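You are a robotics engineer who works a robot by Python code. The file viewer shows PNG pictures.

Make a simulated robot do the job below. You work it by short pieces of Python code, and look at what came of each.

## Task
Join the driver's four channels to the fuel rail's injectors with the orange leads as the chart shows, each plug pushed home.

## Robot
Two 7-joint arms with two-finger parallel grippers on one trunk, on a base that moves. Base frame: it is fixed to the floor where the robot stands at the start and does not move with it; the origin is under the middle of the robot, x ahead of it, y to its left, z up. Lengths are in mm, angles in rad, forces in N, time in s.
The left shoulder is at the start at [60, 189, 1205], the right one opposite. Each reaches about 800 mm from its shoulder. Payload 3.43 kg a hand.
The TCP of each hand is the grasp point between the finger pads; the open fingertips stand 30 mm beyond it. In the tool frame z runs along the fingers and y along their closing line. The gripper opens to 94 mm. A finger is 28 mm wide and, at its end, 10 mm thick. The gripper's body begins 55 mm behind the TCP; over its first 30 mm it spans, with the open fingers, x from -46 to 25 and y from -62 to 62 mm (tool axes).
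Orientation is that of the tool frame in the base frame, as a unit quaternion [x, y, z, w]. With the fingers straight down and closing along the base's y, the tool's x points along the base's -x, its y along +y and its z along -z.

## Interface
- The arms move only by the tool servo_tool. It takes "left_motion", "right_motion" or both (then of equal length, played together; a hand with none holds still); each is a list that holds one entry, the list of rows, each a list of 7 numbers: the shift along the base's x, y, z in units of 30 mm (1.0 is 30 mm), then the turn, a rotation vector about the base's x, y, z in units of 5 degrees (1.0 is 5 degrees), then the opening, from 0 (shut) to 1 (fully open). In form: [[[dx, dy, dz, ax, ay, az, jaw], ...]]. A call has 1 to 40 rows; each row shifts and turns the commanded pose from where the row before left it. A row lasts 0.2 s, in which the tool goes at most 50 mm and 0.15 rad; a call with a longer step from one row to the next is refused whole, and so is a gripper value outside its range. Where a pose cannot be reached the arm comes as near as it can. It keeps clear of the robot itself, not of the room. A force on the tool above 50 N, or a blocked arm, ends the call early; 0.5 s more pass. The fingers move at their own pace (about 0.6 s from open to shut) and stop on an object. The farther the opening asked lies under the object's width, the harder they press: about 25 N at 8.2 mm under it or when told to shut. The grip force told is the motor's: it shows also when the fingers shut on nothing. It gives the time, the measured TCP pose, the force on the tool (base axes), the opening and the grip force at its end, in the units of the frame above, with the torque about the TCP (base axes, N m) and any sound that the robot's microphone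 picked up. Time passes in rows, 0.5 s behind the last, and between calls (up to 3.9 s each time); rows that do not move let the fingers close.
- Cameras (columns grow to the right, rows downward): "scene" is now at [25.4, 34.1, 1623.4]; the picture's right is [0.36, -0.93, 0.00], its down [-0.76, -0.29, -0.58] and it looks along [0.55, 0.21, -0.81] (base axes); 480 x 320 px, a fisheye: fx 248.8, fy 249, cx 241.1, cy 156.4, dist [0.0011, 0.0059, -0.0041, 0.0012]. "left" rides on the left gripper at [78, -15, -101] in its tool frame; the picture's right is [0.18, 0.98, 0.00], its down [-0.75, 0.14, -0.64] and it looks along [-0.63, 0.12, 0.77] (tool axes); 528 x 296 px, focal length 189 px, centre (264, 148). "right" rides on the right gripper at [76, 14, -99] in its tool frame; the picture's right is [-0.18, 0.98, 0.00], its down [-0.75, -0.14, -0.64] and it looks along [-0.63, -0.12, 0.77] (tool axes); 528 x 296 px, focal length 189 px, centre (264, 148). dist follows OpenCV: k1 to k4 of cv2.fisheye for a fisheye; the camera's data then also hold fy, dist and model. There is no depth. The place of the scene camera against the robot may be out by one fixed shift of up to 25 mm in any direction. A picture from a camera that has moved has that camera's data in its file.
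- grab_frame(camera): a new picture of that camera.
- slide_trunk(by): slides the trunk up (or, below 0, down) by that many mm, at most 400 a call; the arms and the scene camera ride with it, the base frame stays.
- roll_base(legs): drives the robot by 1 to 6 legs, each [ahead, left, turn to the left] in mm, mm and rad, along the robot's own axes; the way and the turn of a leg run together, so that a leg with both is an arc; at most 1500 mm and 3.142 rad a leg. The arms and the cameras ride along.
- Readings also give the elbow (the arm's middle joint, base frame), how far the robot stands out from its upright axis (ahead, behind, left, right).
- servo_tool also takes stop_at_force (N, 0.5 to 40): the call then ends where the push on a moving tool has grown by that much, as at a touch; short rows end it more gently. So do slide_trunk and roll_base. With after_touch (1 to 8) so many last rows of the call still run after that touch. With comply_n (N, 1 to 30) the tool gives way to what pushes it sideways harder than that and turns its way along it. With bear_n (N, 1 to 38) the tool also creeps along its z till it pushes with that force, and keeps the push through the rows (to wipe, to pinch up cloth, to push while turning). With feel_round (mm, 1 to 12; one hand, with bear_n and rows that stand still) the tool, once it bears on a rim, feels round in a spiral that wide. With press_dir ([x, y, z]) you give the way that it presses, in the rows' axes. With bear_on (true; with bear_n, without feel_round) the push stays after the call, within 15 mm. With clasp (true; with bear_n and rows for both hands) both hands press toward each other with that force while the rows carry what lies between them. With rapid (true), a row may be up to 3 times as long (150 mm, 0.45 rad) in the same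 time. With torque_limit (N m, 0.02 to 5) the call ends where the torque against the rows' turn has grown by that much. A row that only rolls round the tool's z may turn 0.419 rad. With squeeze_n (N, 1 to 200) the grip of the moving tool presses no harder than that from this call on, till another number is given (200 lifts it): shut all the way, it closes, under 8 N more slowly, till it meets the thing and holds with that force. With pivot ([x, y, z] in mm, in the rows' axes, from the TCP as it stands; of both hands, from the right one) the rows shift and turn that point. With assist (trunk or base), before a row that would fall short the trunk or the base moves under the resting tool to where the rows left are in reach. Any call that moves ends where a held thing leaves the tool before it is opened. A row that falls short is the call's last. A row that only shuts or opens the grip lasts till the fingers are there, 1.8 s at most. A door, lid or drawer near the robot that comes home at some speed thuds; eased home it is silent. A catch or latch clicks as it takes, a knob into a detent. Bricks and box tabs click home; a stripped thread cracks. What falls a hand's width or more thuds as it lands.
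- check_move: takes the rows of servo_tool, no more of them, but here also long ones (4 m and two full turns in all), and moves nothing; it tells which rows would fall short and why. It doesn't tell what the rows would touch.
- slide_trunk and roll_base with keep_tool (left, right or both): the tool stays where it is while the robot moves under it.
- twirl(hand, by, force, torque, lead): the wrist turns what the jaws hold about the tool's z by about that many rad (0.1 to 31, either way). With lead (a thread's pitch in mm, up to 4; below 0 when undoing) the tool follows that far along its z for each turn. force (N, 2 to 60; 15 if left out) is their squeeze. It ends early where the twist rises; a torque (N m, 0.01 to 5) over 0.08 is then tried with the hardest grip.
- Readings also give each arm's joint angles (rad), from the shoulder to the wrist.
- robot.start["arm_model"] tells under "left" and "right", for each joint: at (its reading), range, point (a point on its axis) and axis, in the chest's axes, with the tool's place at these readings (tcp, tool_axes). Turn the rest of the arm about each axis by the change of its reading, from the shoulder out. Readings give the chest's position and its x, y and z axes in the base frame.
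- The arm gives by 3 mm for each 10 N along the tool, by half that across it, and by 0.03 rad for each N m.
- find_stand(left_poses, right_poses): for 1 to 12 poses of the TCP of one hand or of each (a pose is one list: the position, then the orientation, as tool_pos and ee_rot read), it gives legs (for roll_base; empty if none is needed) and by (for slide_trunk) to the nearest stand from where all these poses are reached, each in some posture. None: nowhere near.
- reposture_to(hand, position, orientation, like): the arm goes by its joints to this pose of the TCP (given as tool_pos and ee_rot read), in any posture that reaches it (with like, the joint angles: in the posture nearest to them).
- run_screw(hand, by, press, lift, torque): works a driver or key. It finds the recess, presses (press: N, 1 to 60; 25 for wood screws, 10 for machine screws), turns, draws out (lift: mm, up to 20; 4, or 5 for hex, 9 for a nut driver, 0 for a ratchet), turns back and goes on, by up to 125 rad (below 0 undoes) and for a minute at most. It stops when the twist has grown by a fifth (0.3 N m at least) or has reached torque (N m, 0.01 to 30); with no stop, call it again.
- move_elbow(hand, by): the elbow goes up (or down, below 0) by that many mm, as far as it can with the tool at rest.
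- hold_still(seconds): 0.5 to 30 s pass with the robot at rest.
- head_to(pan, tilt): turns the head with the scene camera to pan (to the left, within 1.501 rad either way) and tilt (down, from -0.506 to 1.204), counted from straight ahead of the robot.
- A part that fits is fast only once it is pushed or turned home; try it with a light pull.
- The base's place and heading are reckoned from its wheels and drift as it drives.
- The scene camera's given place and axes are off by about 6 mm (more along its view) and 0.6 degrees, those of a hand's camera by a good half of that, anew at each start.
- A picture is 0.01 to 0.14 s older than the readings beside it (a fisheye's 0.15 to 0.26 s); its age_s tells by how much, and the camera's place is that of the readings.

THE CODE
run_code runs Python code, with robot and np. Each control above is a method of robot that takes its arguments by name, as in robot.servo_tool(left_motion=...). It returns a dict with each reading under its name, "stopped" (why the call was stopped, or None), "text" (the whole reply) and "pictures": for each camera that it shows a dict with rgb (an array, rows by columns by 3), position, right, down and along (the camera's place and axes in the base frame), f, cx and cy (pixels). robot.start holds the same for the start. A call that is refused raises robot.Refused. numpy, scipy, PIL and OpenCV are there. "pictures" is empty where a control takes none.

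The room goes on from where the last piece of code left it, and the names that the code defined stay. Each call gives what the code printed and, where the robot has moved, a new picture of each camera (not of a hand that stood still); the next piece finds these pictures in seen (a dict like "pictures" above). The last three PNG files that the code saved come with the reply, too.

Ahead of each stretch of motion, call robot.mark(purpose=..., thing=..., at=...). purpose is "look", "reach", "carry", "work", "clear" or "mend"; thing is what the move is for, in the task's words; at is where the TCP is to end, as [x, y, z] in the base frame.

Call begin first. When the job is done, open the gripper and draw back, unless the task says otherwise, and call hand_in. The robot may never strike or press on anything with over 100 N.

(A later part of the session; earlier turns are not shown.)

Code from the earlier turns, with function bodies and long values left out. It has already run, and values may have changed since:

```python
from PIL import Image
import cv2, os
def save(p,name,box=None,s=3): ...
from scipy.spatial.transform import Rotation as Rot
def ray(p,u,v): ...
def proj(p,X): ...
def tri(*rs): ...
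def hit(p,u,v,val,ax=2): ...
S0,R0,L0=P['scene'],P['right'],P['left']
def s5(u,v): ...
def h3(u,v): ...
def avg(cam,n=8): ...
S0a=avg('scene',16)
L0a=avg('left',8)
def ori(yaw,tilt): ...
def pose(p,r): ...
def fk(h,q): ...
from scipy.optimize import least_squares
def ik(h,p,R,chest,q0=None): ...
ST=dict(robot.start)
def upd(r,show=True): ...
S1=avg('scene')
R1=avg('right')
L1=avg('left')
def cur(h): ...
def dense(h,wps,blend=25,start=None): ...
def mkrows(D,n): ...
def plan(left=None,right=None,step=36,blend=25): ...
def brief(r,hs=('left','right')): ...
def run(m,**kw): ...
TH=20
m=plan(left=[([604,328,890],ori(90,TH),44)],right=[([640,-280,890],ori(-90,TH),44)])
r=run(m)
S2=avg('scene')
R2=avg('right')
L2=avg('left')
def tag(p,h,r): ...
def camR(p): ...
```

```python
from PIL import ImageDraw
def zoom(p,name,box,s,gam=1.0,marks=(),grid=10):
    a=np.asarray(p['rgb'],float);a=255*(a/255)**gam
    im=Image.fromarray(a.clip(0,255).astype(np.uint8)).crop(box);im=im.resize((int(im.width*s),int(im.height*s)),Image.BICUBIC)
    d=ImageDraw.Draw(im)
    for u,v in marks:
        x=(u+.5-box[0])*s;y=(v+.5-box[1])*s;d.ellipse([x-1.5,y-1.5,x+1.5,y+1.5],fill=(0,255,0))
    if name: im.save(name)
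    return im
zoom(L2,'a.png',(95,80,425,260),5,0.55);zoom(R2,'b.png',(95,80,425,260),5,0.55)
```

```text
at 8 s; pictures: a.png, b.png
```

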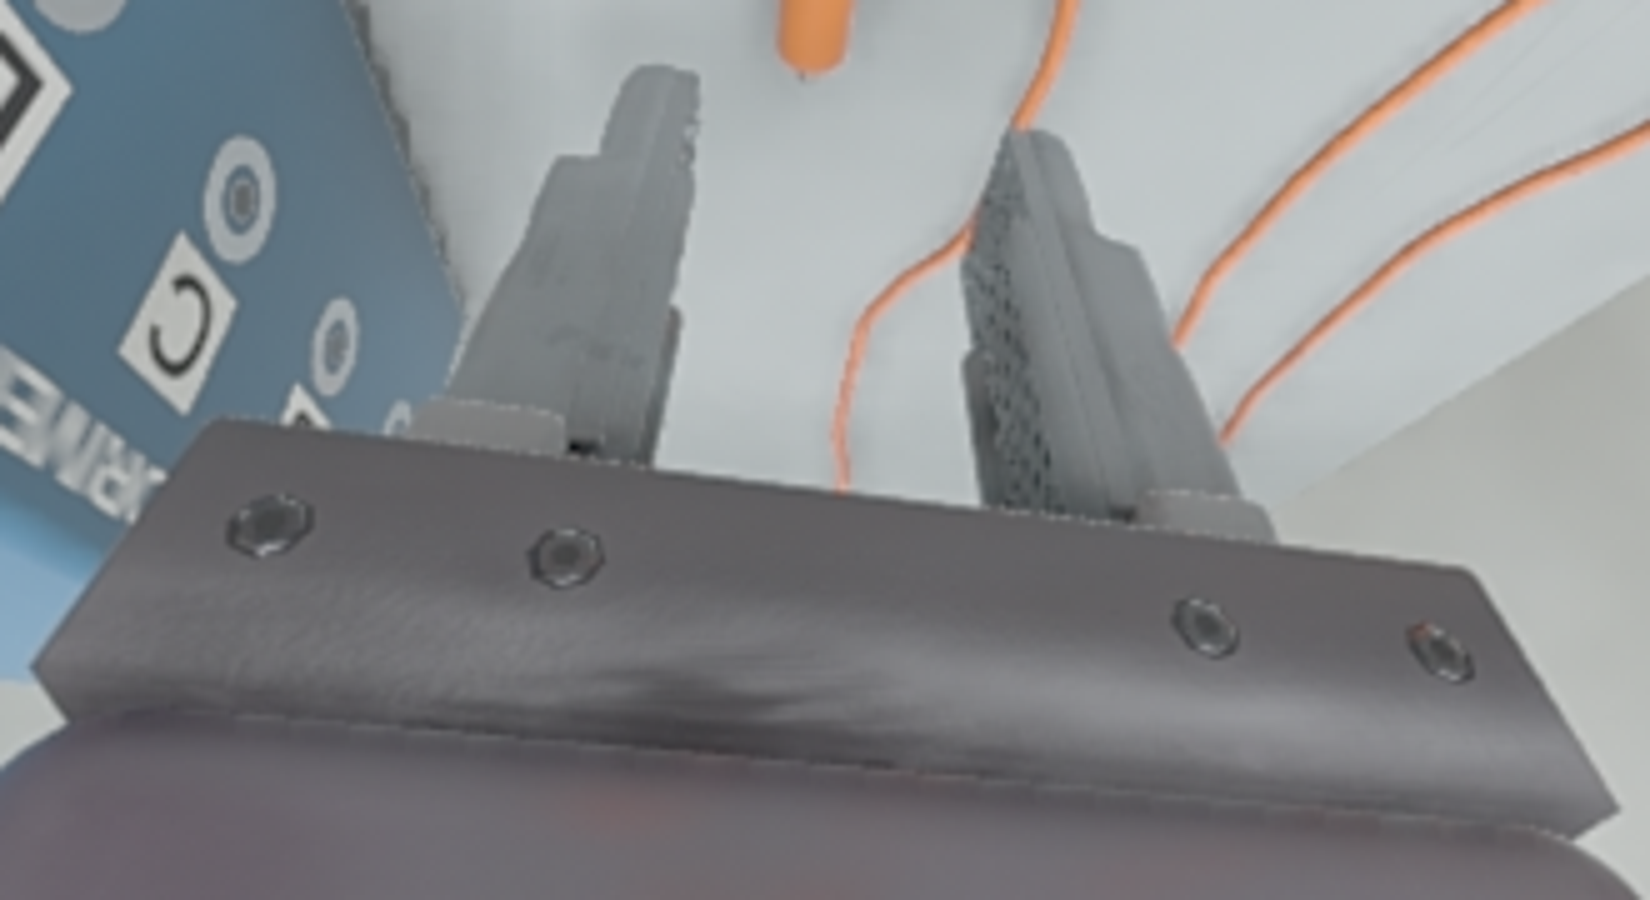

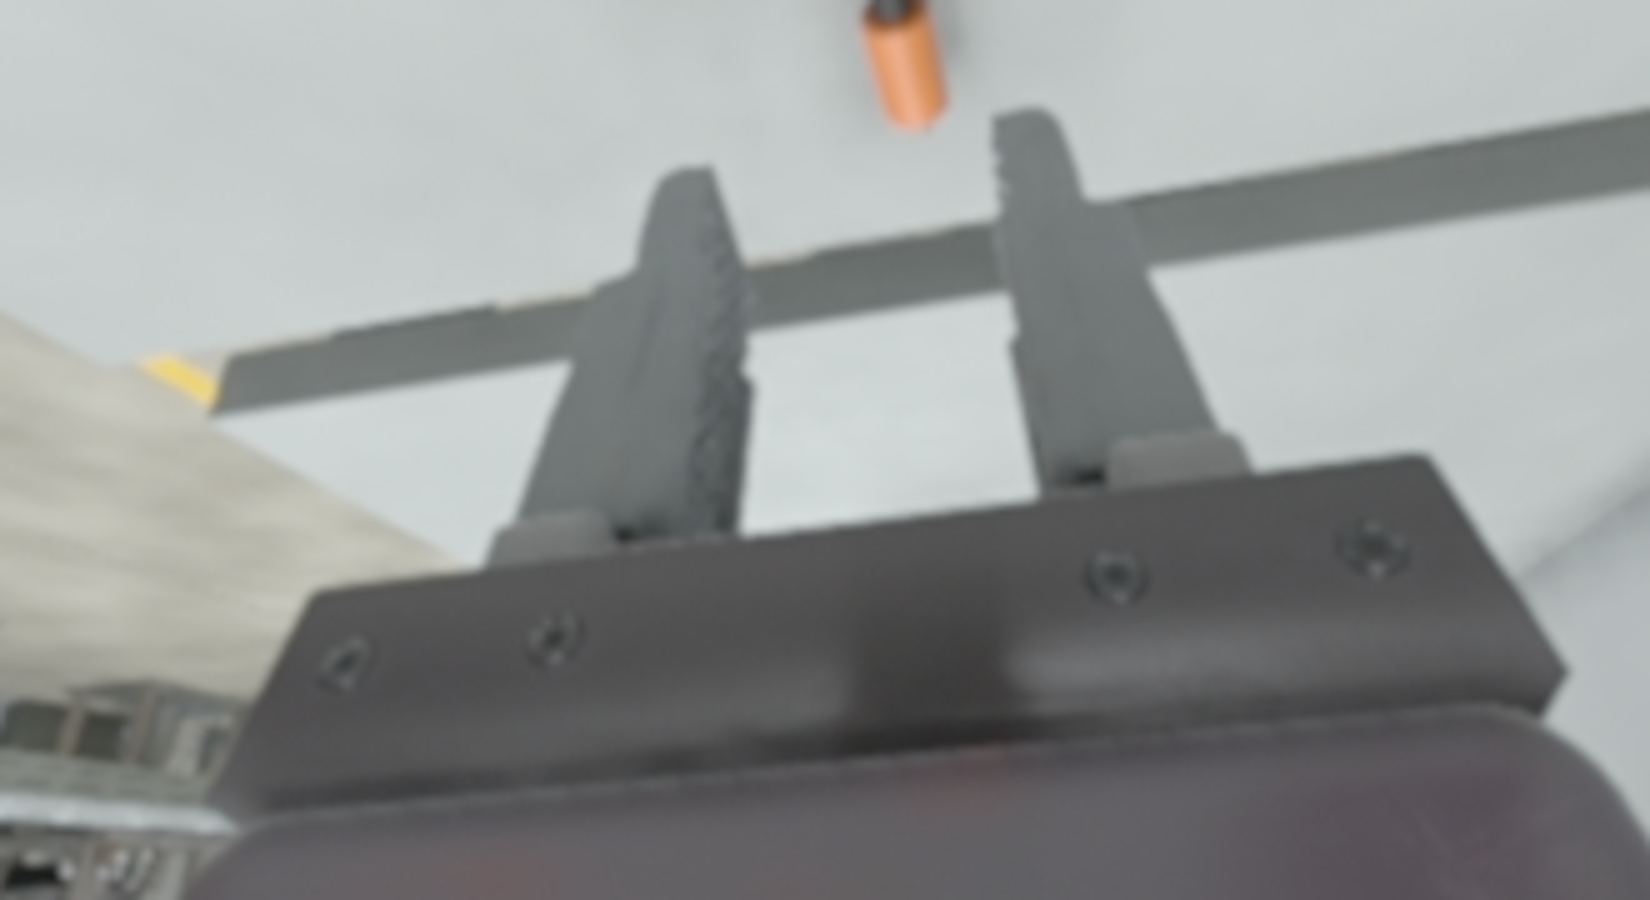

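```python
from scipy import ndimage as ndi
def orange(p):
    a=np.asarray(p['rgb'],float);return a[...,0]-a[...,2]
def blob(p,uv,thr=70):
    o=orange(p);lab,n=ndi.label(o>thr);l=lab[int(round(uv[1])),int(round(uv[0]))]
    assert l>0
    y,x=ndi.center_of_mass(lab==l);return (x,y) if np.hypot(x-uv[0],y-uv[1])<2.5 else uv
def zc(box,s): return lambda u,v:(box[0]+u/s-.5,box[1]+v/s-.5)
g=zc((95,80),5)
# gripper features: (hand,name,sign,halfopening,uv)
GF=[('left','s1',-1,0,g(270,524)),('left','s2',-1,0,g(566,557)),('left','s2',1,0,g(1205,627)),('left','s1',1,0,g(1441,652)),
('right','s1',-1,0,g(344,663)),('right','s2',-1,0,g(555,639)),('right','s2',1,0,g(1116,576)),('right','s1',1,0,g(1374,548)),
('left','c1',-1,0,g(211,418)),('left','c1',1,0,g(1474,568)),('right','c1',-1,0,g(311,592)),('right','c1',1,0,g(1428,452)),
('left','c2',-1,0,g(30,666)),('left','c2',1,0,g(1620,809)),('right','c2',1,0,g(1570,670)),
('left','f',-1,22.2,g(700,72)),('left','f',1,22.2,g(1008,127)),('right','f',-1,21.8,g(712,164)),('right','f',1,21.8,g(992,115)),
('left','f',-1,47,zc((150,75),6)(304,82)),('left','f',1,47,zc((150,75),6)(1058,214)),('right','f',-1,47,h3(623,355)),('right','f',1,47,h3(979,291))]
VW=dict(L0=L0,R0=R0,L1=L1,R1=R1,L2=L2,R2=R2,S0=S0a,S1=S1,S2=S2)
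OB=[]
def add(v,d,f=h3,b=False,sg=0.5):
    for n,uv in d.items():
        uv=f(*uv) if f else uv
        OB.append((v,n,blob(VW[v],uv) if b else uv,sg))
add('L0',dict(p1r=(157,325),p2r=(167,385),p3r=(315,460),p4r=(22,473),p1=(897,433),p2=(862,460),p3=(926,529)),b=True)
add('R0',dict(p1r=(720,323),p2r=(714,389),p3r=(830,434),p4=(1184,411),p2=(1504,232)),b=True)
add('L1',dict(p1=(788,387),p2=(747,427),p3=(848,522)),b=True)
add('R1',dict(p1r=(483,294),p2r=(500,381),p4r=(385,546),p2=(1522,162)),b=True)
add('L2',dict(p4=(776,238)),b=True,sg=1);add('R2',dict(p4r=(829,280)),b=True,sg=1)
add('S0',dict(p1=(172,831),p2=(221,803),p3=(181,693),p4=(511,746)),s5,b=True)
s1=zc((120,0),4.5);s2=zc((140,100),5)
add('S1',dict(p1=(183,826),p2=(234,793),p3=(188,669),p4=(547,733),p3r=(968,905),p2r=(1080,1033)),s1,b=True)
add('S2',dict(p1r=(1048,735),p2r=(1097,650),p3r=(974,506),p3=(104,246)),s2,b=True)
add('S2',dict(i1=(843,249),i2=(956,281),i3=(1066,313),i4=(1173,345)),s2)
add('S1',dict(A=(443,567),B=(504,582),C=(567,598),D=(630,614)),s1,sg=.8)
add('L1',dict(i1=(229,608),i2=(122,601),i3=(17,591)))
add('L0',dict(i4=(647,865)),zc((0,95),9))
add('R0',dict(A=(790,547),B=(556,578)),zc((375,120),12))
add('R1',dict(A=(1286,518)))
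add('L2',dict(D=(328,203),C=(429,359),B=(486,447)))
NOM={'left':(np.array([76.9,-15,-101.2]),Rot.from_euler('ZXY',[79.25,-39.9,-0.13],degrees=True)),'right':(np.array([76.2,14.5,-99]),Rot.from_euler('ZXY',[100.52,-40,-0.14],degrees=True))}
CAL={'left':np.zeros(6),'right':np.zeros(6),'scene':np.zeros(6)}
def mount(h,c=None):
    c=CAL[h] if c is None else c
    return NOM[h][0]+c[:3],Rot.from_rotvec(np.radians(c[3:]))*NOM[h][1]
def toolpose(p):
    h=p['h'];R2_=camR(p)*NOM[h][1].inv();R=Rot.concatenate([R2_,p['tr']]).mean()
    return (p['tp']+p['position']-R.apply(NOM[h][0]))/2,R
def mkcam(p,pos,R):
    M=R.as_matrix();q=dict(p);q.update(position=pos,right=M[:,0],down=M[:,1],along=M[:,2])
    if 'h' in p: q.update(cx=263.5,cy=147.5)
    return q
def cal(p,c=None,d=None):
    if 'h' not in p:
        c=CAL['scene'] if c is None else c
        return mkcam(p,p['position']+c[:3],camR(p)*Rot.from_rotvec(np.radians(c[3:])))
    if 'T' not in p: p['T']=toolpose(p)
    t,R=p['T']
    if d is not None: t=t+d[:3];R=Rot.from_rotvec(np.radians(d[3:]))*R
    mp,mR=mount(p['h'],c);return mkcam(p,t+R.apply(mp),R*mR)
def toolcam(h,c=None):
    mp,mR=mount(h,c);return mkcam({'h':h,'f':189.4},mp,mR)
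EXTRA=[]
def BA(verbose=True):
    names=sorted({o[1] for o in OB});hv=[v for v in VW if 'h' in VW[v]]
    X0={n:tri(*[ray(VW[o[0]],*o[2]) for o in OB if o[1]==n])[0] for n in names}
    par=dict(left=np.zeros(6),right=np.zeros(6),scene=np.zeros(6),base=np.zeros(3),zp=np.array([805.]),s1=np.array([20.,45,-60]),s2=np.array([20.,25,-60]),c1=np.array([20.,52,-55]),c2=np.array([20.,52,-70]),f=np.array([14.,1,30]))
    par.update({'d'+v:np.zeros(6) for v in hv});par.update({'X'+n:X0[n] for n in names})
    keys=list(par);ix=np.cumsum([0]+[len(par[k]) for k in keys])
    un=lambda x:{k:x[ix[i]:ix[i+1]] for i,k in enumerate(keys)}
    def f(x):
        q=un(x);res=[]
        cams={v:cal(p,q[p.get('h','scene')],q.get('d'+v)) for v,p in VW.items()}
        for v,n,uv,sg in OB:
            X=q['X'+n]
            if v[1:]=='0': b=q['base'];X=X+np.array([b[0]-b[2]*X[1]/1000,b[1]+b[2]*X[0]/1000,0])
            res.append((proj(cams[v],X)[0]-uv)/sg)
        tc={h:toolcam(h,q[h]) for h in('left','right')}
        for h,n,s,w,uv in GF:
            X=q[n];res.append((proj(tc[h],[X[0],s*(X[1]+w),X[2]])[0]-uv)/(.3 if n[0]=='s' else .6))
        for h in('left','right'): res.append(q[h]/[2.5,2.5,2.5,.35,.35,.35])
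        res+=[q['scene']/[15,15,15,.6,.6,.6],q['base']/[4,4,6],(q['f']-[14,.5,30])/[1,1,1]]
        for v in hv: res.append(q['d'+v]/[.45,.45,.45,.07,.07,.07])
        res.append(np.array([q['X'+n][2]-q['zp'][0] for n in names if n[0]=='p'])/.3)
        for grp in(['A','B','C','D'],['i1','i2','i3','i4']):
            G=np.array([q['X'+n] for n in grp]);res+=[np.diff(G[:,2])/.1,np.diff(G,2,axis=0).ravel()/.1]
        for e in EXTRA: res.append(np.atleast_1d(e(q)))
        return np.concatenate(res)
    s=least_squares(f,np.concatenate([par[k] for k in keys]),loss='soft_l1',f_scale=2,max_nfev=25,x_scale='jac')
    q=un(s.x);sd=un(np.sqrt(np.diag(np.linalg.inv(s.jac.T@s.jac))))
    for k in CAL: CAL[k]=q[k]
    if verbose:
        for k in keys:
            if k[0]!='d': print(k,q[k],sd[k])
        for i,o in enumerate(OB+GF):
            if np.abs(s.fun[2*i:2*i+2]).max()>1.8: print(o[:3],s.fun[2*i:2*i+2])
    return q
Q=BA()
```

```text
left [-0.07  0.28  0.11 -0.2   0.17  0.08] [1.18 0.53 1.39 0.11 0.22 0.14]
right [ 1.24  0.79 -0.97  0.28  0.34  0.19] [1.17 0.6  1.46 0.12 0.23 0.17]
scene [ 4.51  2.38  4.24  0.41 -0.1   0.22] [6.22 6.02 4.08 0.43 0.37 0.21]
base [1.77 0.39 0.32] [1.77 1.93 2.69]
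zp [806.42] [2.57]
s1 [ 19.76  43.66 -59.55] [1.63 1.17 1.51]
s2 [ 20.04  23.8  -59.68] [1.59 0.66 1.51]
c1 [ 20.67  50.09 -52.11] [2.08 1.87 1.92]
c2 [ 19.73  52.   -70.37] [1.71 1.45 1.44]
f [12.42  0.81 30.36] [1.11 0.47 0.96]
XA [691.24 464.4  862.37] [3.91 3.1  3.22]
XB [691.46 410.78 862.36] [3.51 2.64 3.22]
XC [691.61 357.22 862.24] [3.61 2.59 3.22]
XD [691.74 303.68 862.11] [4.18 2.96 3.22]
Xi1 [700.04 131.16 857.66] [3.84 2.16 3.67]
Xi2 [699.77  47.87 858.08] [3.68 2.19 3.67]
Xi3 [699.49 -35.41 859.8 ] [3.95 2.62 3.76]
Xi4 [ 699.21 -118.68  861.59] [4.56 3.31 4.15]
Xp1 [420.05 578.48 806.26] [2.1  1.73 2.59]
Xp1r [427.11 -79.54 806.47] [1.99 1.97 2.59]
Xp2 [464.51 551.   806.28] [1.94 2.16 2.58]
Xp2r [ 490.16 -103.35  806.71] [2.29 2.14 2.59]
Xp3 [547.93 651.55 806.68] [2.95 2.44 2.59]
Xp3r [561.74  -0.77 806.82] [2.53 1.83 2.6 ]
Xp4 [606.07 345.99 806.17] [2.49 1.65 2.59]
Xp4r [ 651.97 -317.71  806.35] [1.22 2.35 2.58]
('L0', 'p1r', (np.float64(52.09090909090909), np.float64(108.34848484848484))) [4.14 3.06]
('L0', 'p2r', (np.float64(54.7037037037037), np.float64(128.0185185185185))) [2.76 0.64]
('L0', 'p3r', (np.float64(104.15), np.float64(153.225))) [ 0.64 -1.9 ]
('L0', 'p4r', (np.float64(7.121951219512195), np.float64(157.53658536585365))) [-0.05  3.89]
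('L0', 'p2', (np.float64(286.44736842105266), np.float64(153.10526315789474))) [-3.51  0.37]
('L0', 'p3', (np.float64(308.13793103448273), np.float64(176.48275862068965))) [-2.95 -2.94]
('R0', 'p2r', (np.float64(237.55), np.float64(129.225))) [-0.8  -2.48]
('R0', 'p3r', (np.float64(276.27777777777777), np.float64(144.25))) [-0.38 -4.1 ]
('L1', 'p2', (np.float64(248.30882352941177), np.float64(142.2941176470588))) [-3.74 -0.16]
('L1', 'p3', (np.float64(281.6530612244898), np.float64(174.0612244897959))) [-2.3  -4.02]
('R1', 'p1r', (np.float64(160.2127659574468), np.float64(97.96808510638297))) [-3.14 -3.12]
('R1', 'p2r', (np.float64(166.17142857142858), np.float64(127.08571428571429))) [-4.32 -5.16]
('R1', 'p4r', (np.float64(127.8), np.float64(181.8))) [-4.5   0.95]
('R1', 'p2', (np.float64(507.2899408284024), np.float64(53.74556213017752))) [ 0.37 -3.73]
('S0', 'p1', (np.float64(154.0), np.float64(166.0))) [-1.44 -2.61]
('S0', 'p2', (np.float64(163.85714285714286), np.float64(160.07142857142858))) [ 0.04 -3.16]
('S0', 'p4', (np.float64(222.0), np.float64(149.0))) [-1.04 -4.07]
('S1', 'p4', (np.float64(241.2608695652174), np.float64(162.34782608695653))) [ 0.49 -2.64]
('S1', 'p2r', (np.float64(359.28125), np.float64(228.96875))) [-1.21 -2.34]
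('S2', 'p1r', (np.float64(348.57575757575756), np.float64(246.57575757575756))) [ 0.47 -4.77]
('S2', 'p2r', (np.float64(358.5483870967742), np.float64(229.19354838709677))) [-0.19 -2.24]
('S1', 'A', (217.94444444444446, 125.5)) [ 1.97 -0.38]
('S1', 'B', (231.5, 128.83333333333334)) [1.94 0.03]
('S1', 'C', (245.5, 132.38888888888889)) [1.84 0.42]
('S1', 'D', (259.5, 135.94444444444446)) [2.17 1.  ]
('L1', 'i2', (40.166666666666664, 199.83333333333334)) [ 0.1  -2.69]
('L1', 'i3', (5.166666666666667, 196.5)) [-5.03 -1.91]
('L0', 'i4', (71.38888888888889, 190.61111111111111)) [-4.79 -2.1 ]
('R1', 'A', (428.1666666666667, 172.16666666666666)) [-2.11  0.59]
('L2', 'D', (108.83333333333333, 67.16666666666667)) [ 22.22 -14.2 ]
('L2', 'C', (142.5, 119.16666666666667)) [16.56 -3.06]
('L2', 'B', (161.5, 148.5)) [12.37  1.34]
('left', 's1', 1) [-2.02  0.82]
('right', 's1', -1) [-61.76   4.68]
('right', 's2', -1) [-46.81   3.77]
('right', 's2', 1) [5.45 0.69]
('right', 's1', 1) [33.85 -1.29]
('left', 'c1', -1) [3.75 2.35]
('left', 'c1', 1) [-1.16  2.97]
('right', 'c1', -1) [-30.44   0.08]
('right', 'c1', 1) [15.38 -2.43]
('left', 'c2', -1) [ 1.   -3.77]
('left', 'c2', 1) [-0.81 -2.65]
('right', 'c2', 1) [32.03  4.09]
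('left', 'f', -1) [2.8  7.23]
('left', 'f', 1) [-0.36  5.89]
('right', 'f', -1) [-7.73 -3.73]
('right', 'f', 1) [-3.07 -4.12]
('left', 'f', -1) [3.11 7.06]
('left', 'f', 1) [0.67 5.75]
('right', 'f', -1) [-9.54 -4.19]
('right', 'f', 1) [ 0.18 -4.04]
at 8 s; pictures: none, as the robot has not moved
```

```python
import scipy.optimize as so, time
def least_squares(f,x0,**kw):
    if kw.get('loss')=='soft_l1' and kw.get('x_scale')=='jac':
        x0=so.least_squares(f,x0,method='lm',max_nfev=8*len(x0)).x;kw['max_nfev']=8
    return so.least_squares(f,x0,**kw)
t=time.time();Q=BA();print(time.time()-t)
```

```text
left [-1.1   1.64  1.35 -0.23 -0.28  0.13] [0.75 0.31 1.25 0.07 0.14 0.09]
right [ 8.01 -1.1  -5.54  0.01  0.01  0.38] [0.78 0.32 1.27 0.07 0.13 0.1 ]
scene [ 7.13  1.99 11.09  0.75 -0.3   0.16] [5.22 5.   3.61 0.38 0.3  0.14]
base [-0.17 -1.5  -0.5 ] [1.14 1.4  1.88]
zp [809.27] [1.68]
s1 [ 24.01  39.58 -62.74] [1.14 0.68 1.2 ]
s2 [ 23.73  21.76 -62.55] [1.16 0.39 1.21]
c1 [ 23.58  46.98 -54.46] [1.22 0.86 1.29]
c2 [ 23.66  47.05 -72.9 ] [1.21 0.85 1.19]
f [13.63  0.69 30.29] [0.82 0.33 0.95]
XA [703.65 478.19 861.47] [1.28 2.   1.64]
XB [704.88 424.62 861.47] [1.13 1.59 1.64]
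XC [706.1  371.04 861.47] [1.11 1.27 1.64]
XD [707.33 317.46 861.47] [1.22 1.15 1.64]
Xi1 [711.6  135.03 860.8 ] [2.56 1.65 2.52]
Xi2 [713.72  51.06 860.8 ] [2.36 1.65 2.52]
Xi3 [715.84 -32.91 860.8 ] [2.43 1.92 2.52]
Xi4 [ 717.96 -116.89  860.79] [2.77 2.38 2.53]
Xp1 [426.56 584.18 809.27] [1.31 1.14 1.7 ]
Xp1r [428.44 -78.22 809.27] [1.08 1.26 1.7 ]
Xp2 [468.69 559.54 809.27] [1.1  1.14 1.68]
Xp2r [ 495.72 -103.    809.28] [1.17 1.35 1.7 ]
Xp3 [560.91 662.19 809.28] [1.63 1.43 1.71]
Xp3r [573.21  -0.03 809.28] [1.42 1.3  1.71]
Xp4 [610.   350.8  809.27] [0.96 1.07 1.69]
Xp4r [ 650.31 -311.43  809.24] [1.06 1.62 1.7 ]
2.6808974742889404
at 8 s; pictures: none, as the robot has not moved
```

```python
def axisv(yaw,pit): y,p=np.radians([yaw,pit]);return np.array([np.cos(y)*np.cos(p),np.sin(y)*np.cos(p),np.sin(p)])
def circ(c,a,r,n=48):
    u=np.cross(a,[0.01,0.02,1]);u/=np.linalg.norm(u);v=np.cross(a,u);t=np.linspace(0,2*np.pi,n,endpoint=False)
    return c+r*(np.outer(np.cos(t),u)+np.outer(np.sin(t),v))
def hulld(uv,pts):
    from scipy.spatial import ConvexHull
    E=ConvexHull(uv).equations;return (pts@E[:,:2].T+E[:,2]).max(1)
def contour(p,uv,win=30,thr=None,op=3.6):
    s=4;x0=max(0,int(uv[0])-win);y0=max(0,int(uv[1])-win)
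    o=orange(p)[y0:y0+2*win,x0:x0+2*win];o=cv2.resize(o,None,fx=s,fy=s,interpolation=cv2.INTER_CUBIC)
    m=(o>(thr or 0.36*np.percentile(o,99))).astype(np.uint8)
    k=int(op*s)*2+1;mo=cv2.morphologyEx(m,cv2.MORPH_OPEN,cv2.getStructuringElement(cv2.MORPH_ELLIPSE,(k,k)))
    m=m&cv2.dilate(mo,np.ones((13,13),np.uint8))
    cs,_=cv2.findContours(m,cv2.RETR_EXTERNAL,cv2.CHAIN_APPROX_NONE);c=max(cs,key=cv2.contourArea)[::2,0,:].astype(float)
    c=(c+.5)/s-.5+[x0,y0]
    return c[hulld(c,c)>-0.5]
PR,PL,ZP=7.5,32.,809.3
def fit_lying(p,guess,yaw,free=False):
    c=cal(p);pts=contour(p,proj(c,guess)[0])
    g0=hit(c,*pts.mean(0),ZP)
    def mod(x):
        a=axisv(x[2],0);C=np.array([x[0],x[1],ZP]);r,L=(x[3],x[4])
        return proj(c,np.vstack([circ(C+a*L/2,a,r),circ(C-a*L/2,a,r)]))
    s=so.least_squares(lambda x:np.r_[hulld(mod(x),pts),(x[3]-PR)*.3,(x[4]-PL)*.1],[g0[0],g0[1],yaw,PR,PL],loss='soft_l1',f_scale=.4)
    return s.x,mod(s.x),pts
ims=[]
for p,gs,yw in((L2,Q['Xp4'],90),(R2,Q['Xp4r'],-90)):
    x,mm,pts=fit_lying(p,gs,yw);print(x);u,v=pts.mean(0).astype(int)
    ims.append(zoom(p,None,(u-30,v-30,u+30,v+30),10,1,mm))
def side(ims,name):
    W=Image.new('RGB',(sum(i.width for i in ims),max(i.height for i in ims)));x=0
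    for i in ims: W.paste(i,(x,0));x+=i.width
    W.save(name)
side(ims,'a.png')
c=cal(L2);z9=zc((200,45),9)
print('pin',hit(c,*z9(502,460),ZP+2),'boot',hit(c,*z9(553,115),ZP),'cable3',[hit(c,*h3(*uv),ZP-5) for uv in((938,150),(925,240),(902,310))])
for uv in((320,146),(336,260),(290,190),(365,215),(329,187),(333,222)): print(hit(c,*h3(*uv),707.3,0))
```

```text
[610.31 347.26  93.09   6.97  32.  ]
[ 650.37 -306.18  -87.05    7.06   32.  ]
pin [609.99 370.51 811.3 ] boot [611.2  326.21 809.3 ] cable3 [array([569.2 , 313.14, 804.3 ]), array([561.14, 343.7 , 804.3 ]), array([557.45, 376.76, 804.3 ])]
[707.3  308.66 855.16]
[707.3  326.89 868.52]
[707.3  309.35 868.23]
[707.3  326.79 853.72]
[707.3  315.49 858.94]
[707.3  320.97 863.28]
at 8 s; pictures: a.png
```

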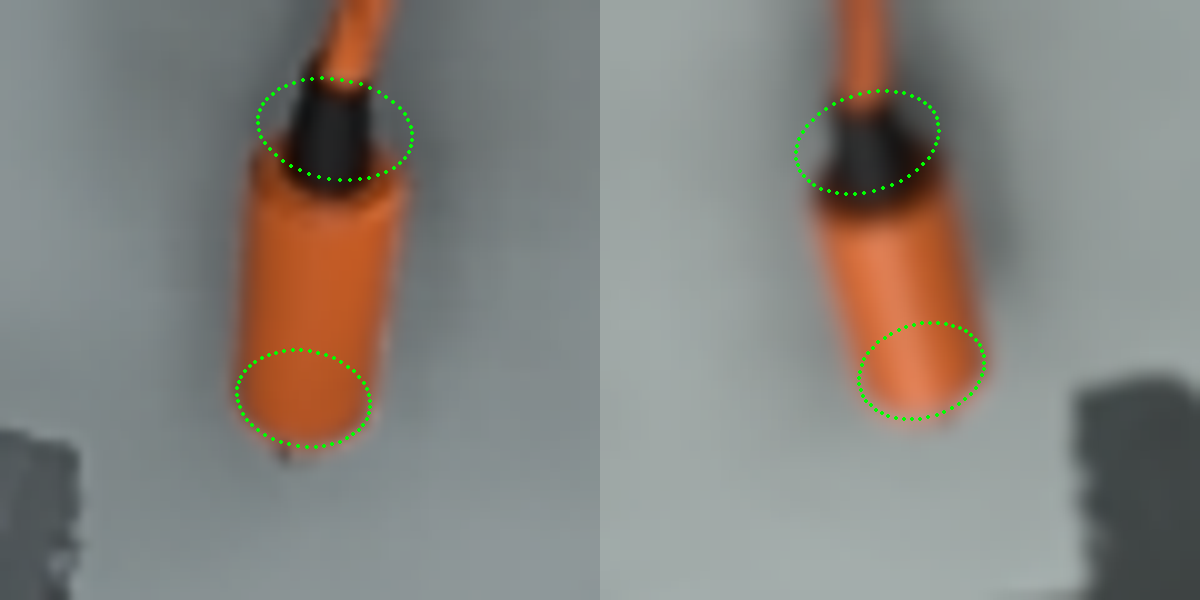

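```python
PR,PL=7.0,26.;TH=10
def pic(h,n=4):
    p=avg(h,n)
    return tag(p,h,ST) if h!='scene' else p
def cur(h): return toolpose(pic(h,1))
def grasp_pose(front,yaw,z=836.0): a=axisv(yaw,0);return np.r_[(np.array(front)[:2]-23*a[:2]),z],ori(yaw,TH)
gl=grasp_pose([609.45,363.2],93);gr=grasp_pose([651.2,-322.2],-87)
up=np.array([0,0,1.])
m=plan(left=[(gl[0]+18*up,gl[1],32),(gl[0],None,32)],right=[(gr[0]+18*up,gr[1],32),(gr[0],None,32)],step=12,blend=12)
print(robot.check_move(**m)['text'])
robot.mark(purpose='reach',thing='both plugs of the rearmost orange lead',at=gl[0].tolist())
r=run(m)
L3=pic('left');R3=pic('right')
side([zoom(L3,None,(220,60,320,170),8),zoom(R3,None,(215,60,315,170),8)],'a.png')
```

```text
every row is in reach
t 10.8 stopped: None {"left joints allow a turn about the tool's z of": [4.887, -1.047], "right joints allow a turn about the tool's z of": [1.745, -4.189]}
left [611.1, 340.7, 834.5] [ 93.12 -10.3   -0.36] F [0.2, -0.8, -0.1] T [-0.01, 0.02, -0.02] w 31.8 0.1 q [-0.03, 0.82, 0.316, 1.449, -0.326, 0.588, 1.932]
right [650.0, -300.2, 835.4] [-87.06 -10.22  -0.1 ] F [-0.5, 1.4, 1.2] T [0.01, 0.0, 0.01] w 32.2 0.0 q [0.396, 1.094, 0.15, 1.068, -0.234, 0.766, 1.288]
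at 11 s; pictures: scene, right, left, a.png
```

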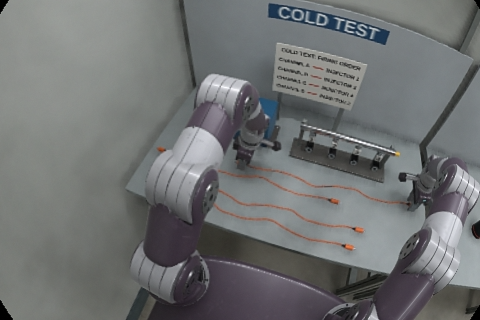

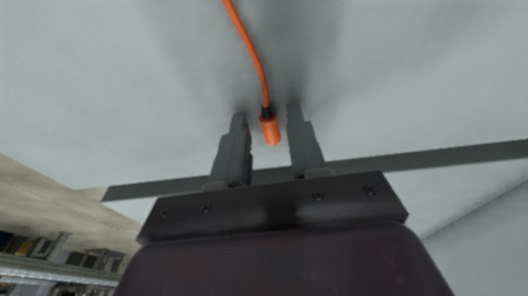

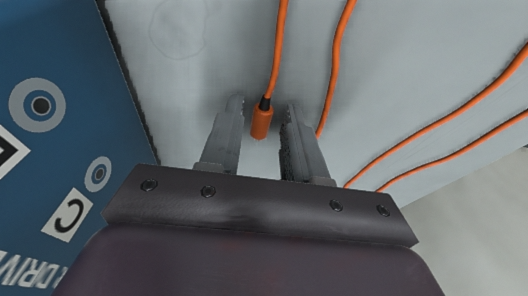

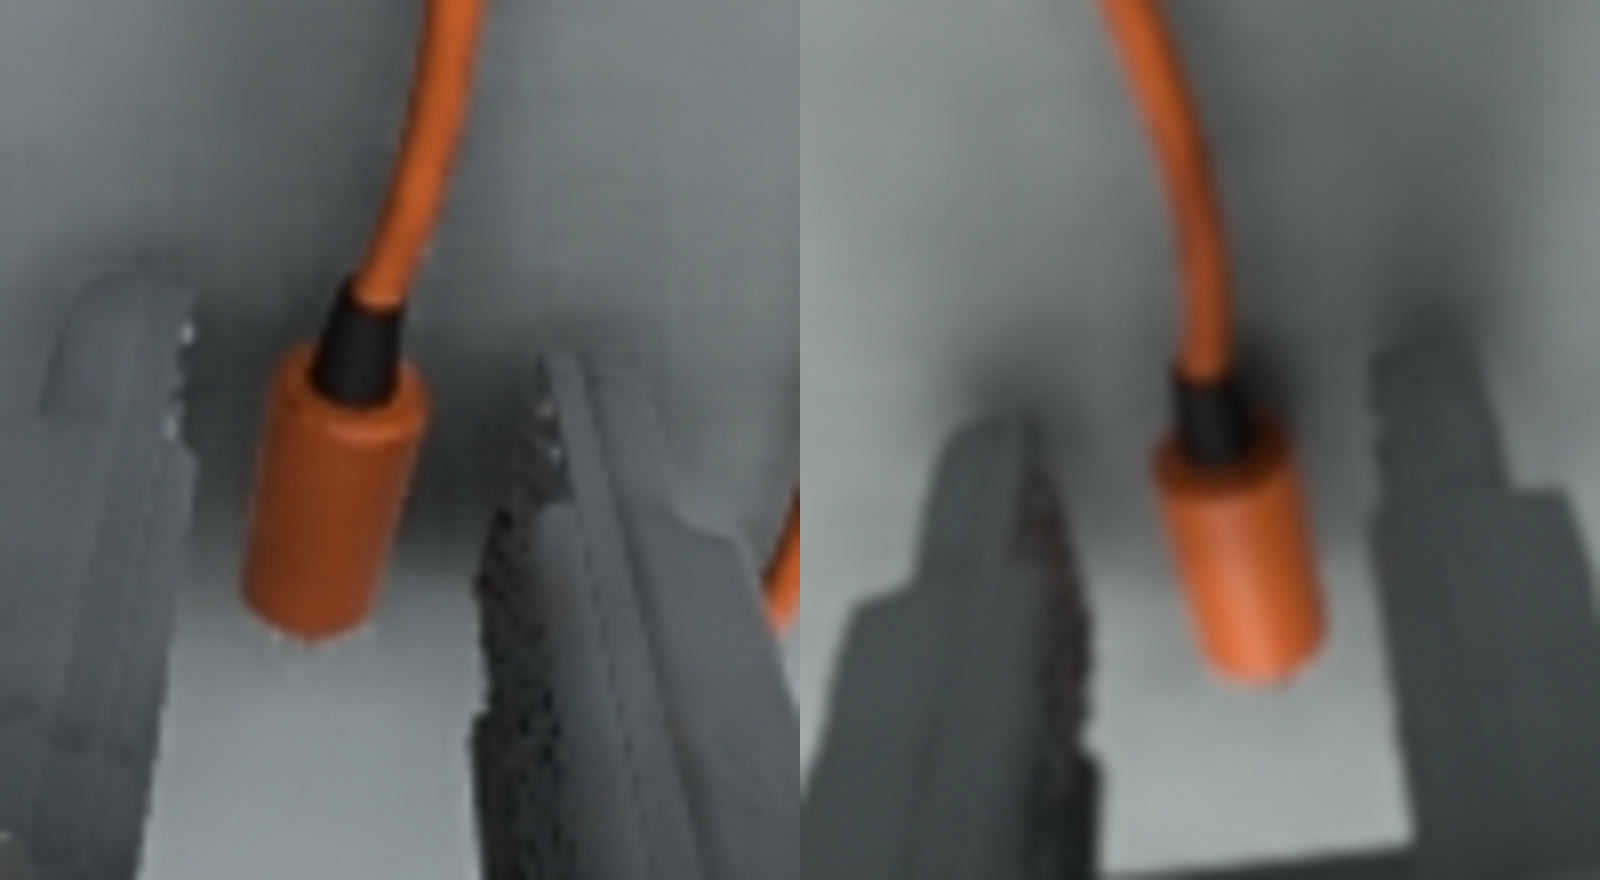

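```python
def ringfit(p,X,yaw=1.3,R=11.0,show=None,gam=.7):
    # fit the socket's grey ring (outer edge) -> pixel of its centre, and apparent radius
    c=cal(p);a=axisv(yaw,0);u=np.cross(a,up);u/=np.linalg.norm(u);v=np.cross(a,u)
    img=ndi.gaussian_filter(np.asarray(p['rgb'],float).min(2),.6)
    t=np.linspace(0,2*np.pi,72,endpoint=False);D=np.outer(np.cos(t),u)+np.outer(np.sin(t),v)
    def sm(C,r): w=proj(c,C+r*D);return ndi.map_coordinates(img,[w[:,1],w[:,0]],order=1,mode='nearest')
    e=max(.7,np.linalg.norm(X-c['position'])/c['f'])
    def sc(x): C=X+x[0]*u+x[1]*v;return -np.tanh((sm(C,x[2]-e)-sm(C,x[2]+e))/60).mean()
    b=min(((i,j,R) for i in np.arange(-7,7.1,1) for j in np.arange(-7,7.1,1)),key=sc)
    s=so.minimize(sc,b,method='Nelder-Mead',options=dict(initial_simplex=np.array(b)+np.vstack([np.zeros(3),.5*np.eye(3)])))
    C=X+s.x[0]*u+s.x[1]*v;uv=proj(c,C)[0]
    if show is not None: U,V=uv.astype(int);show.append(zoom(p,None,(U-35,V-35,U+35,V+35),5,gam,np.vstack([proj(c,C+s.x[2]*D)[::2],uv])))
    return uv,C,s.x[2],-s.fun
VW.update(L3=L3,R3=R3);ims=[]
OB[:]=[o for o in OB if not(o[0]=='L2' and o[1] in'BCD')]
for v,n in(('L2','D'),('L2','C'),('L2','B'),('L3','D'),('L3','C')):
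    o=ringfit(VW[v],Q['X'+n],show=ims);print(v,n,o);OB.append((v,n,o[0],.3))
side(ims,'a.png')
def fit_multi(ps,g,yaw):
    cs=[cal(p) for p in ps];pts=[contour(p,proj(c,g)[0]) for p,c in zip(ps,cs)]
    def mod(x,c): a=axisv(x[3],0);return proj(c,np.vstack([circ(x[:3]+a*PL/2,a,x[4]),circ(x[:3]-a*PL/2,a,x[4])]))
    s=so.least_squares(lambda x:np.concatenate([hulld(mod(x,c),q) for c,q in zip(cs,pts)]),np.r_[g,yaw,7],loss='cauchy',f_scale=.4)
    return s.x,[mod(s.x,c) for c in cs]
ims=[]
for ps,g_,yw in(([L2,L3],[610.2,350.3,809.3],93),([R2,R3],[650.5,-309.2,809.3],-87)):
    x,mm=fit_multi(ps,np.array(g_),yw);print(x,toolpose(ps[1])[0])
    for p,q in zip(ps,mm): U,V=q.mean(0).astype(int);ims.append(zoom(p,None,(U-20,V-30,U+20,V+30),10,.8,q))
side(ims,'b.png')
```

```text
L2 D (array([109.71,  67.94]), array([707.31, 318.26, 861.28]), np.float64(11.13894996591349), np.float64(0.7025640181575264))
L2 C (array([142.9 , 119.59]), array([706.09, 371.82, 861.5 ]), np.float64(11.195641636158538), np.float64(0.6661328562026613))
L2 B (array([161.73, 148.82]), array([704.86, 425.17, 861.67]), np.float64(11.101750549527768), np.float64(0.5416399928760425))
L3 D (array([ 40.5 , 105.33]), array([707.36, 316.43, 861.01]), np.float64(10.93332987709461), np.float64(0.8084203455854673))
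L3 C (array([ 98.8 , 173.49]), array([706.14, 369.28, 861.35]), np.float64(10.961863514001802), np.float64(0.7641490779409212))
[609.47 360.92 796.99  93.35   7.63] [611.08 340.04 834.71]
[ 650.03 -348.45  771.18  -86.94    9.23] [ 650.79 -300.09  835.65]
at 11 s; pictures: a.png, b.png
```

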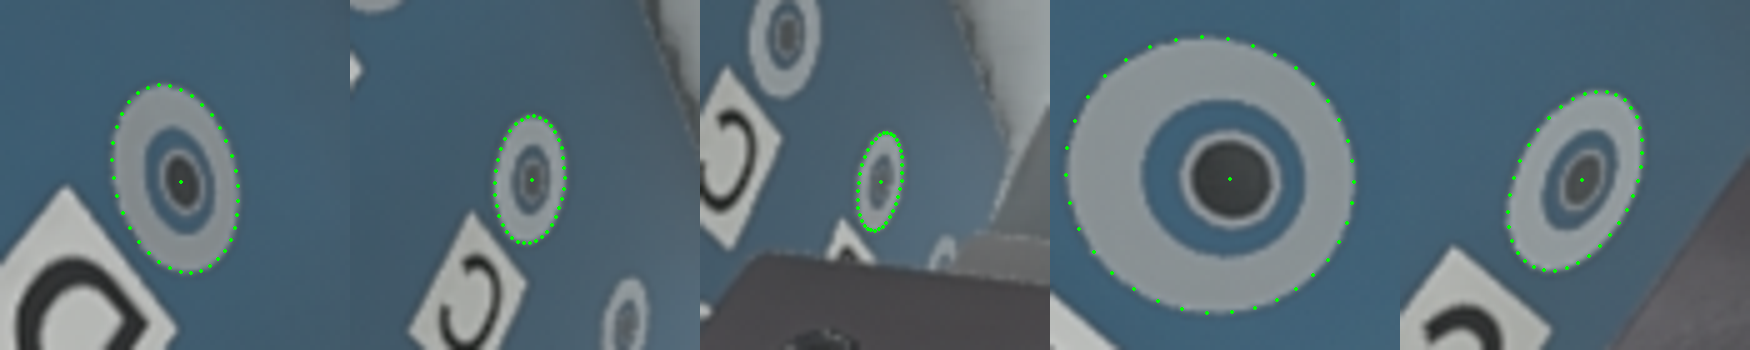

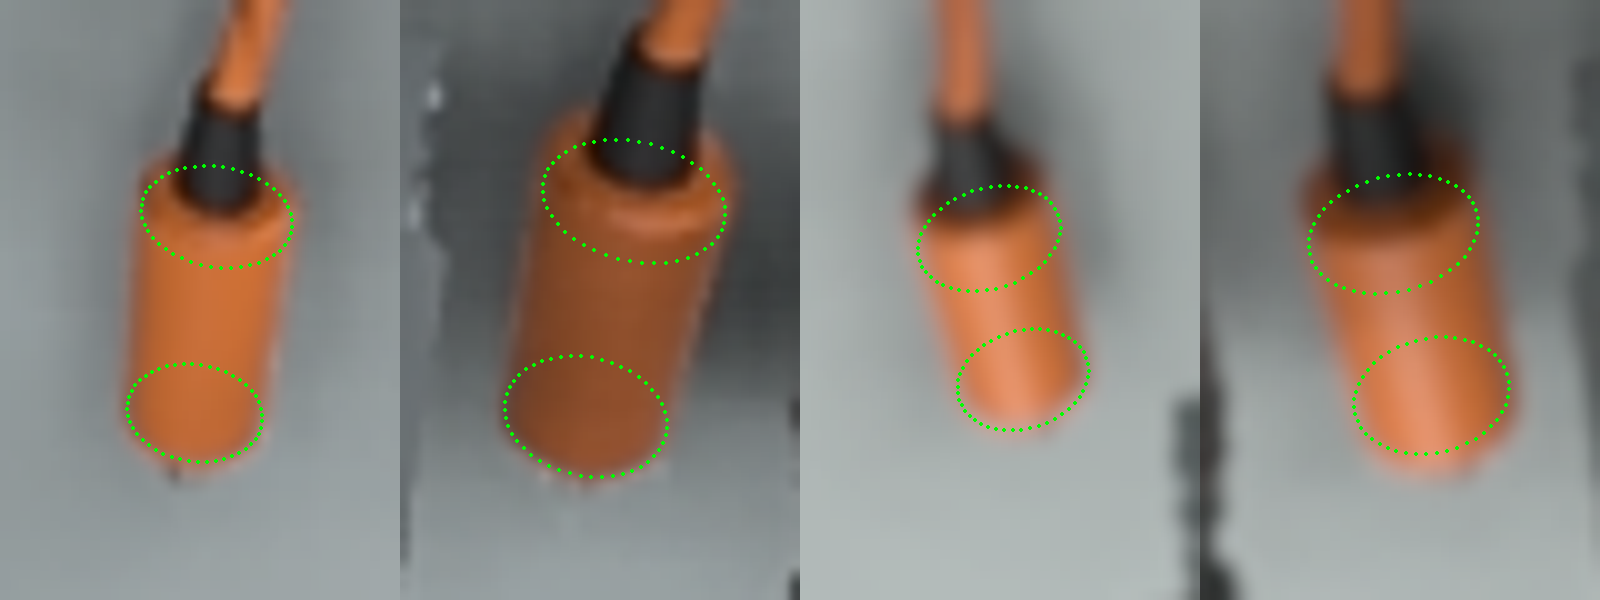

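```python
Q=BA()
zoom(L3,'a.png',(80,0,180,170),7,.7)
c=cal(L3);a=np.asarray(L3['rgb'])
n_=np.cross(Q['XA']-Q['XD'],up);n_/=np.linalg.norm(n_);print(n_,np.degrees(np.arctan2(n_[1],n_[0])))
for v in (10,40,70,100,130,155):
    u0=int(97+v*0.36);row=a[v,u0-8:u0+16]
    R_=row[:,0];e=np.argmax(np.diff(R_))+.5+u0-8;bl=row[:,2]-row[:,0];e2=np.argmin(np.diff(bl))+.5+u0-8
    out=[]
    for u in(e,e2):
        o,d=ray(c,u,v);out.append(o+d*((Q['XD']-o)@n_)/(d@n_))
    print(v,e,e2,*out)
```

```text
left [-1.31  1.62  0.75 -0.22 -0.22  0.13] [0.73 0.31 1.21 0.07 0.13 0.09]
right [ 7.83 -1.05 -6.13  0.02  0.05  0.4 ] [0.76 0.32 1.24 0.07 0.13 0.1 ]
scene [ 7.19  1.55 11.61  0.75 -0.32  0.16] [5.2  4.98 3.6  0.38 0.3  0.14]
base [-0.22 -1.45 -0.43] [1.13 1.4  1.87]
zp [809.36] [1.67]
s1 [ 23.76  39.63 -63.23] [1.12 0.68 1.18]
s2 [ 23.48  21.79 -63.03] [1.14 0.39 1.18]
c1 [ 23.34  47.04 -54.94] [1.2  0.86 1.27]
c2 [ 23.4   47.13 -73.4 ] [1.19 0.85 1.17]
f [13.42  0.76 30.04] [0.8  0.33 0.93]
XA [704.32 478.35 861.54] [1.   1.8  1.37]
XB [705.39 424.71 861.54] [0.88 1.38 1.37]
XC [706.45 371.07 861.54] [0.85 1.02 1.36]
XD [707.5  317.43 861.53] [0.9  0.82 1.37]
Xi1 [711.92 134.75 860.71] [2.56 1.65 2.5 ]
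Xi2 [714.03  50.74 860.71] [2.35 1.64 2.5 ]
Xi3 [716.14 -33.27 860.7 ] [2.43 1.92 2.5 ]
Xi4 [ 718.25 -117.29  860.7 ] [2.77 2.38 2.5 ]
Xp1 [426.62 584.18 809.36] [1.27 1.13 1.7 ]
Xp1r [428.5  -78.57 809.36] [1.06 1.24 1.7 ]
Xp2 [468.84 559.62 809.37] [1.03 1.13 1.68]
Xp2r [ 495.81 -103.35  809.37] [1.16 1.33 1.7 ]
Xp3 [560.98 662.21 809.37] [1.59 1.42 1.7 ]
Xp3r [573.32  -0.31 809.37] [1.41 1.29 1.7 ]
Xp4 [610.27 350.51 809.35] [0.93 1.06 1.68]
Xp4r [ 650.33 -311.76  809.33] [1.06 1.62 1.7 ]
[ 1.    0.02 -0.  ] 1.130287085271476
10 107.5 97.5 [707.86 299.36 800.97] [707.9  297.4  808.52]
40 117.5 109.5 [707.56 314.62 801.44] [707.61 312.02 808.16]
70 128.5 120.5 [707.17 334.2  801.02] [707.25 330.06 808.61]
100 137.5 132.5 [706.7  358.05 802.77] [706.78 354.   808.16]
130 148.5 143.5 [706.03 391.82 802.45] [706.16 385.33 808.76]
155 157.5 153.5 [705.27 430.33 802.34] [705.43 422.34 808.27]
at 11 s; pictures: a.png
```

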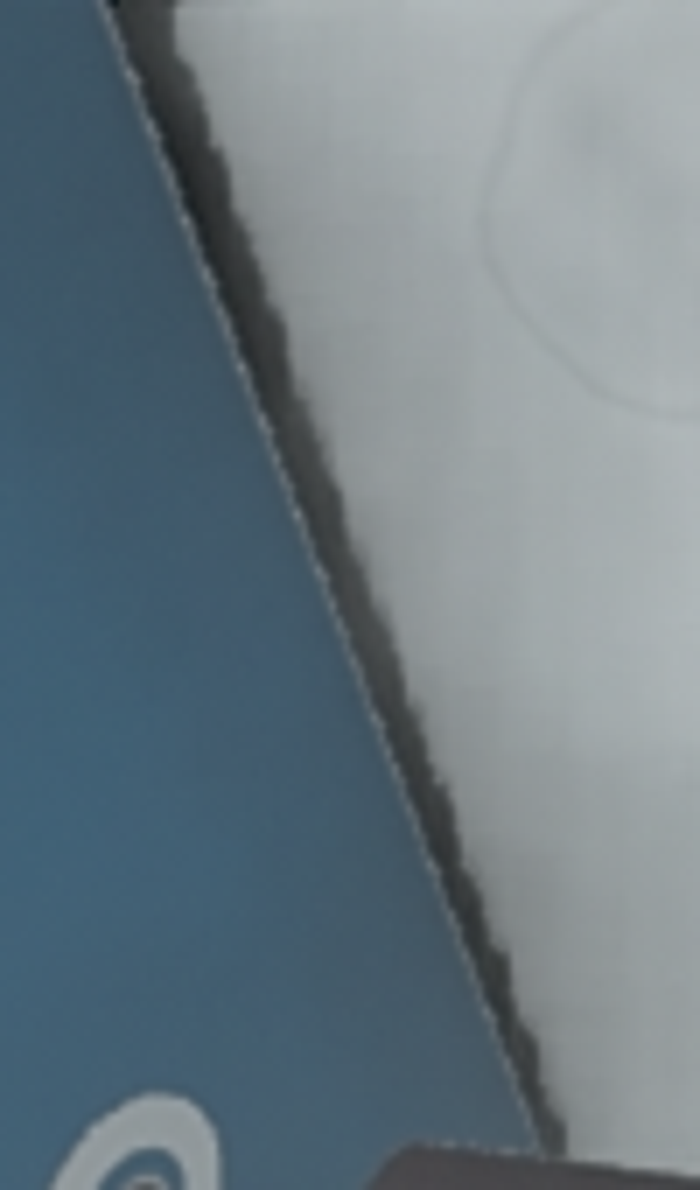

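```python
def still(j,n): return [[[0,0,0,0,0,0,float(j)]]*n]
r=run(dict(left_motion=still(0,2),right_motion=still(0,2)))
L4=pic('left');R4=pic('right')
side([zoom(L4,None,(220,60,320,170),8,.7),zoom(R4,None,(215,60,315,170),8,.7)],'a.png')
print(toolpose(L4)[0],toolpose(R4)[0])
```

```text
t 11.6 stopped: None {'left_mean force': [0.12, 0.08, 0.1], 'right_mean force': [0.21, -0.26, 0.71], "left joints allow a turn about the tool's z of": [4.887, -1.047], "right joints allow a turn about the tool's z of": [1.745, -4.189]}
left [610.8, 340.8, 834.7] [ 93.12 -10.3   -0.36] F [0.0, -0.4, -0.3] T [-0.02, 0.02, 0.02] w 13.6 24.7 q [-0.031, 0.82, 0.316, 1.45, -0.326, 0.588, 1.932]
right [650.3, -300.0, 835.1] [-87.06 -10.22  -0.1 ] F [-0.6, -0.3, 1.3] T [0.0, -0.02, -0.01] w 13.4 25.0 q [0.396, 1.096, 0.148, 1.065, -0.234, 0.77, 1.286]
[610.81 340.15 834.87] [ 651.46 -299.71  835.53]
at 12 s; pictures: scene, right, left, a.png
```

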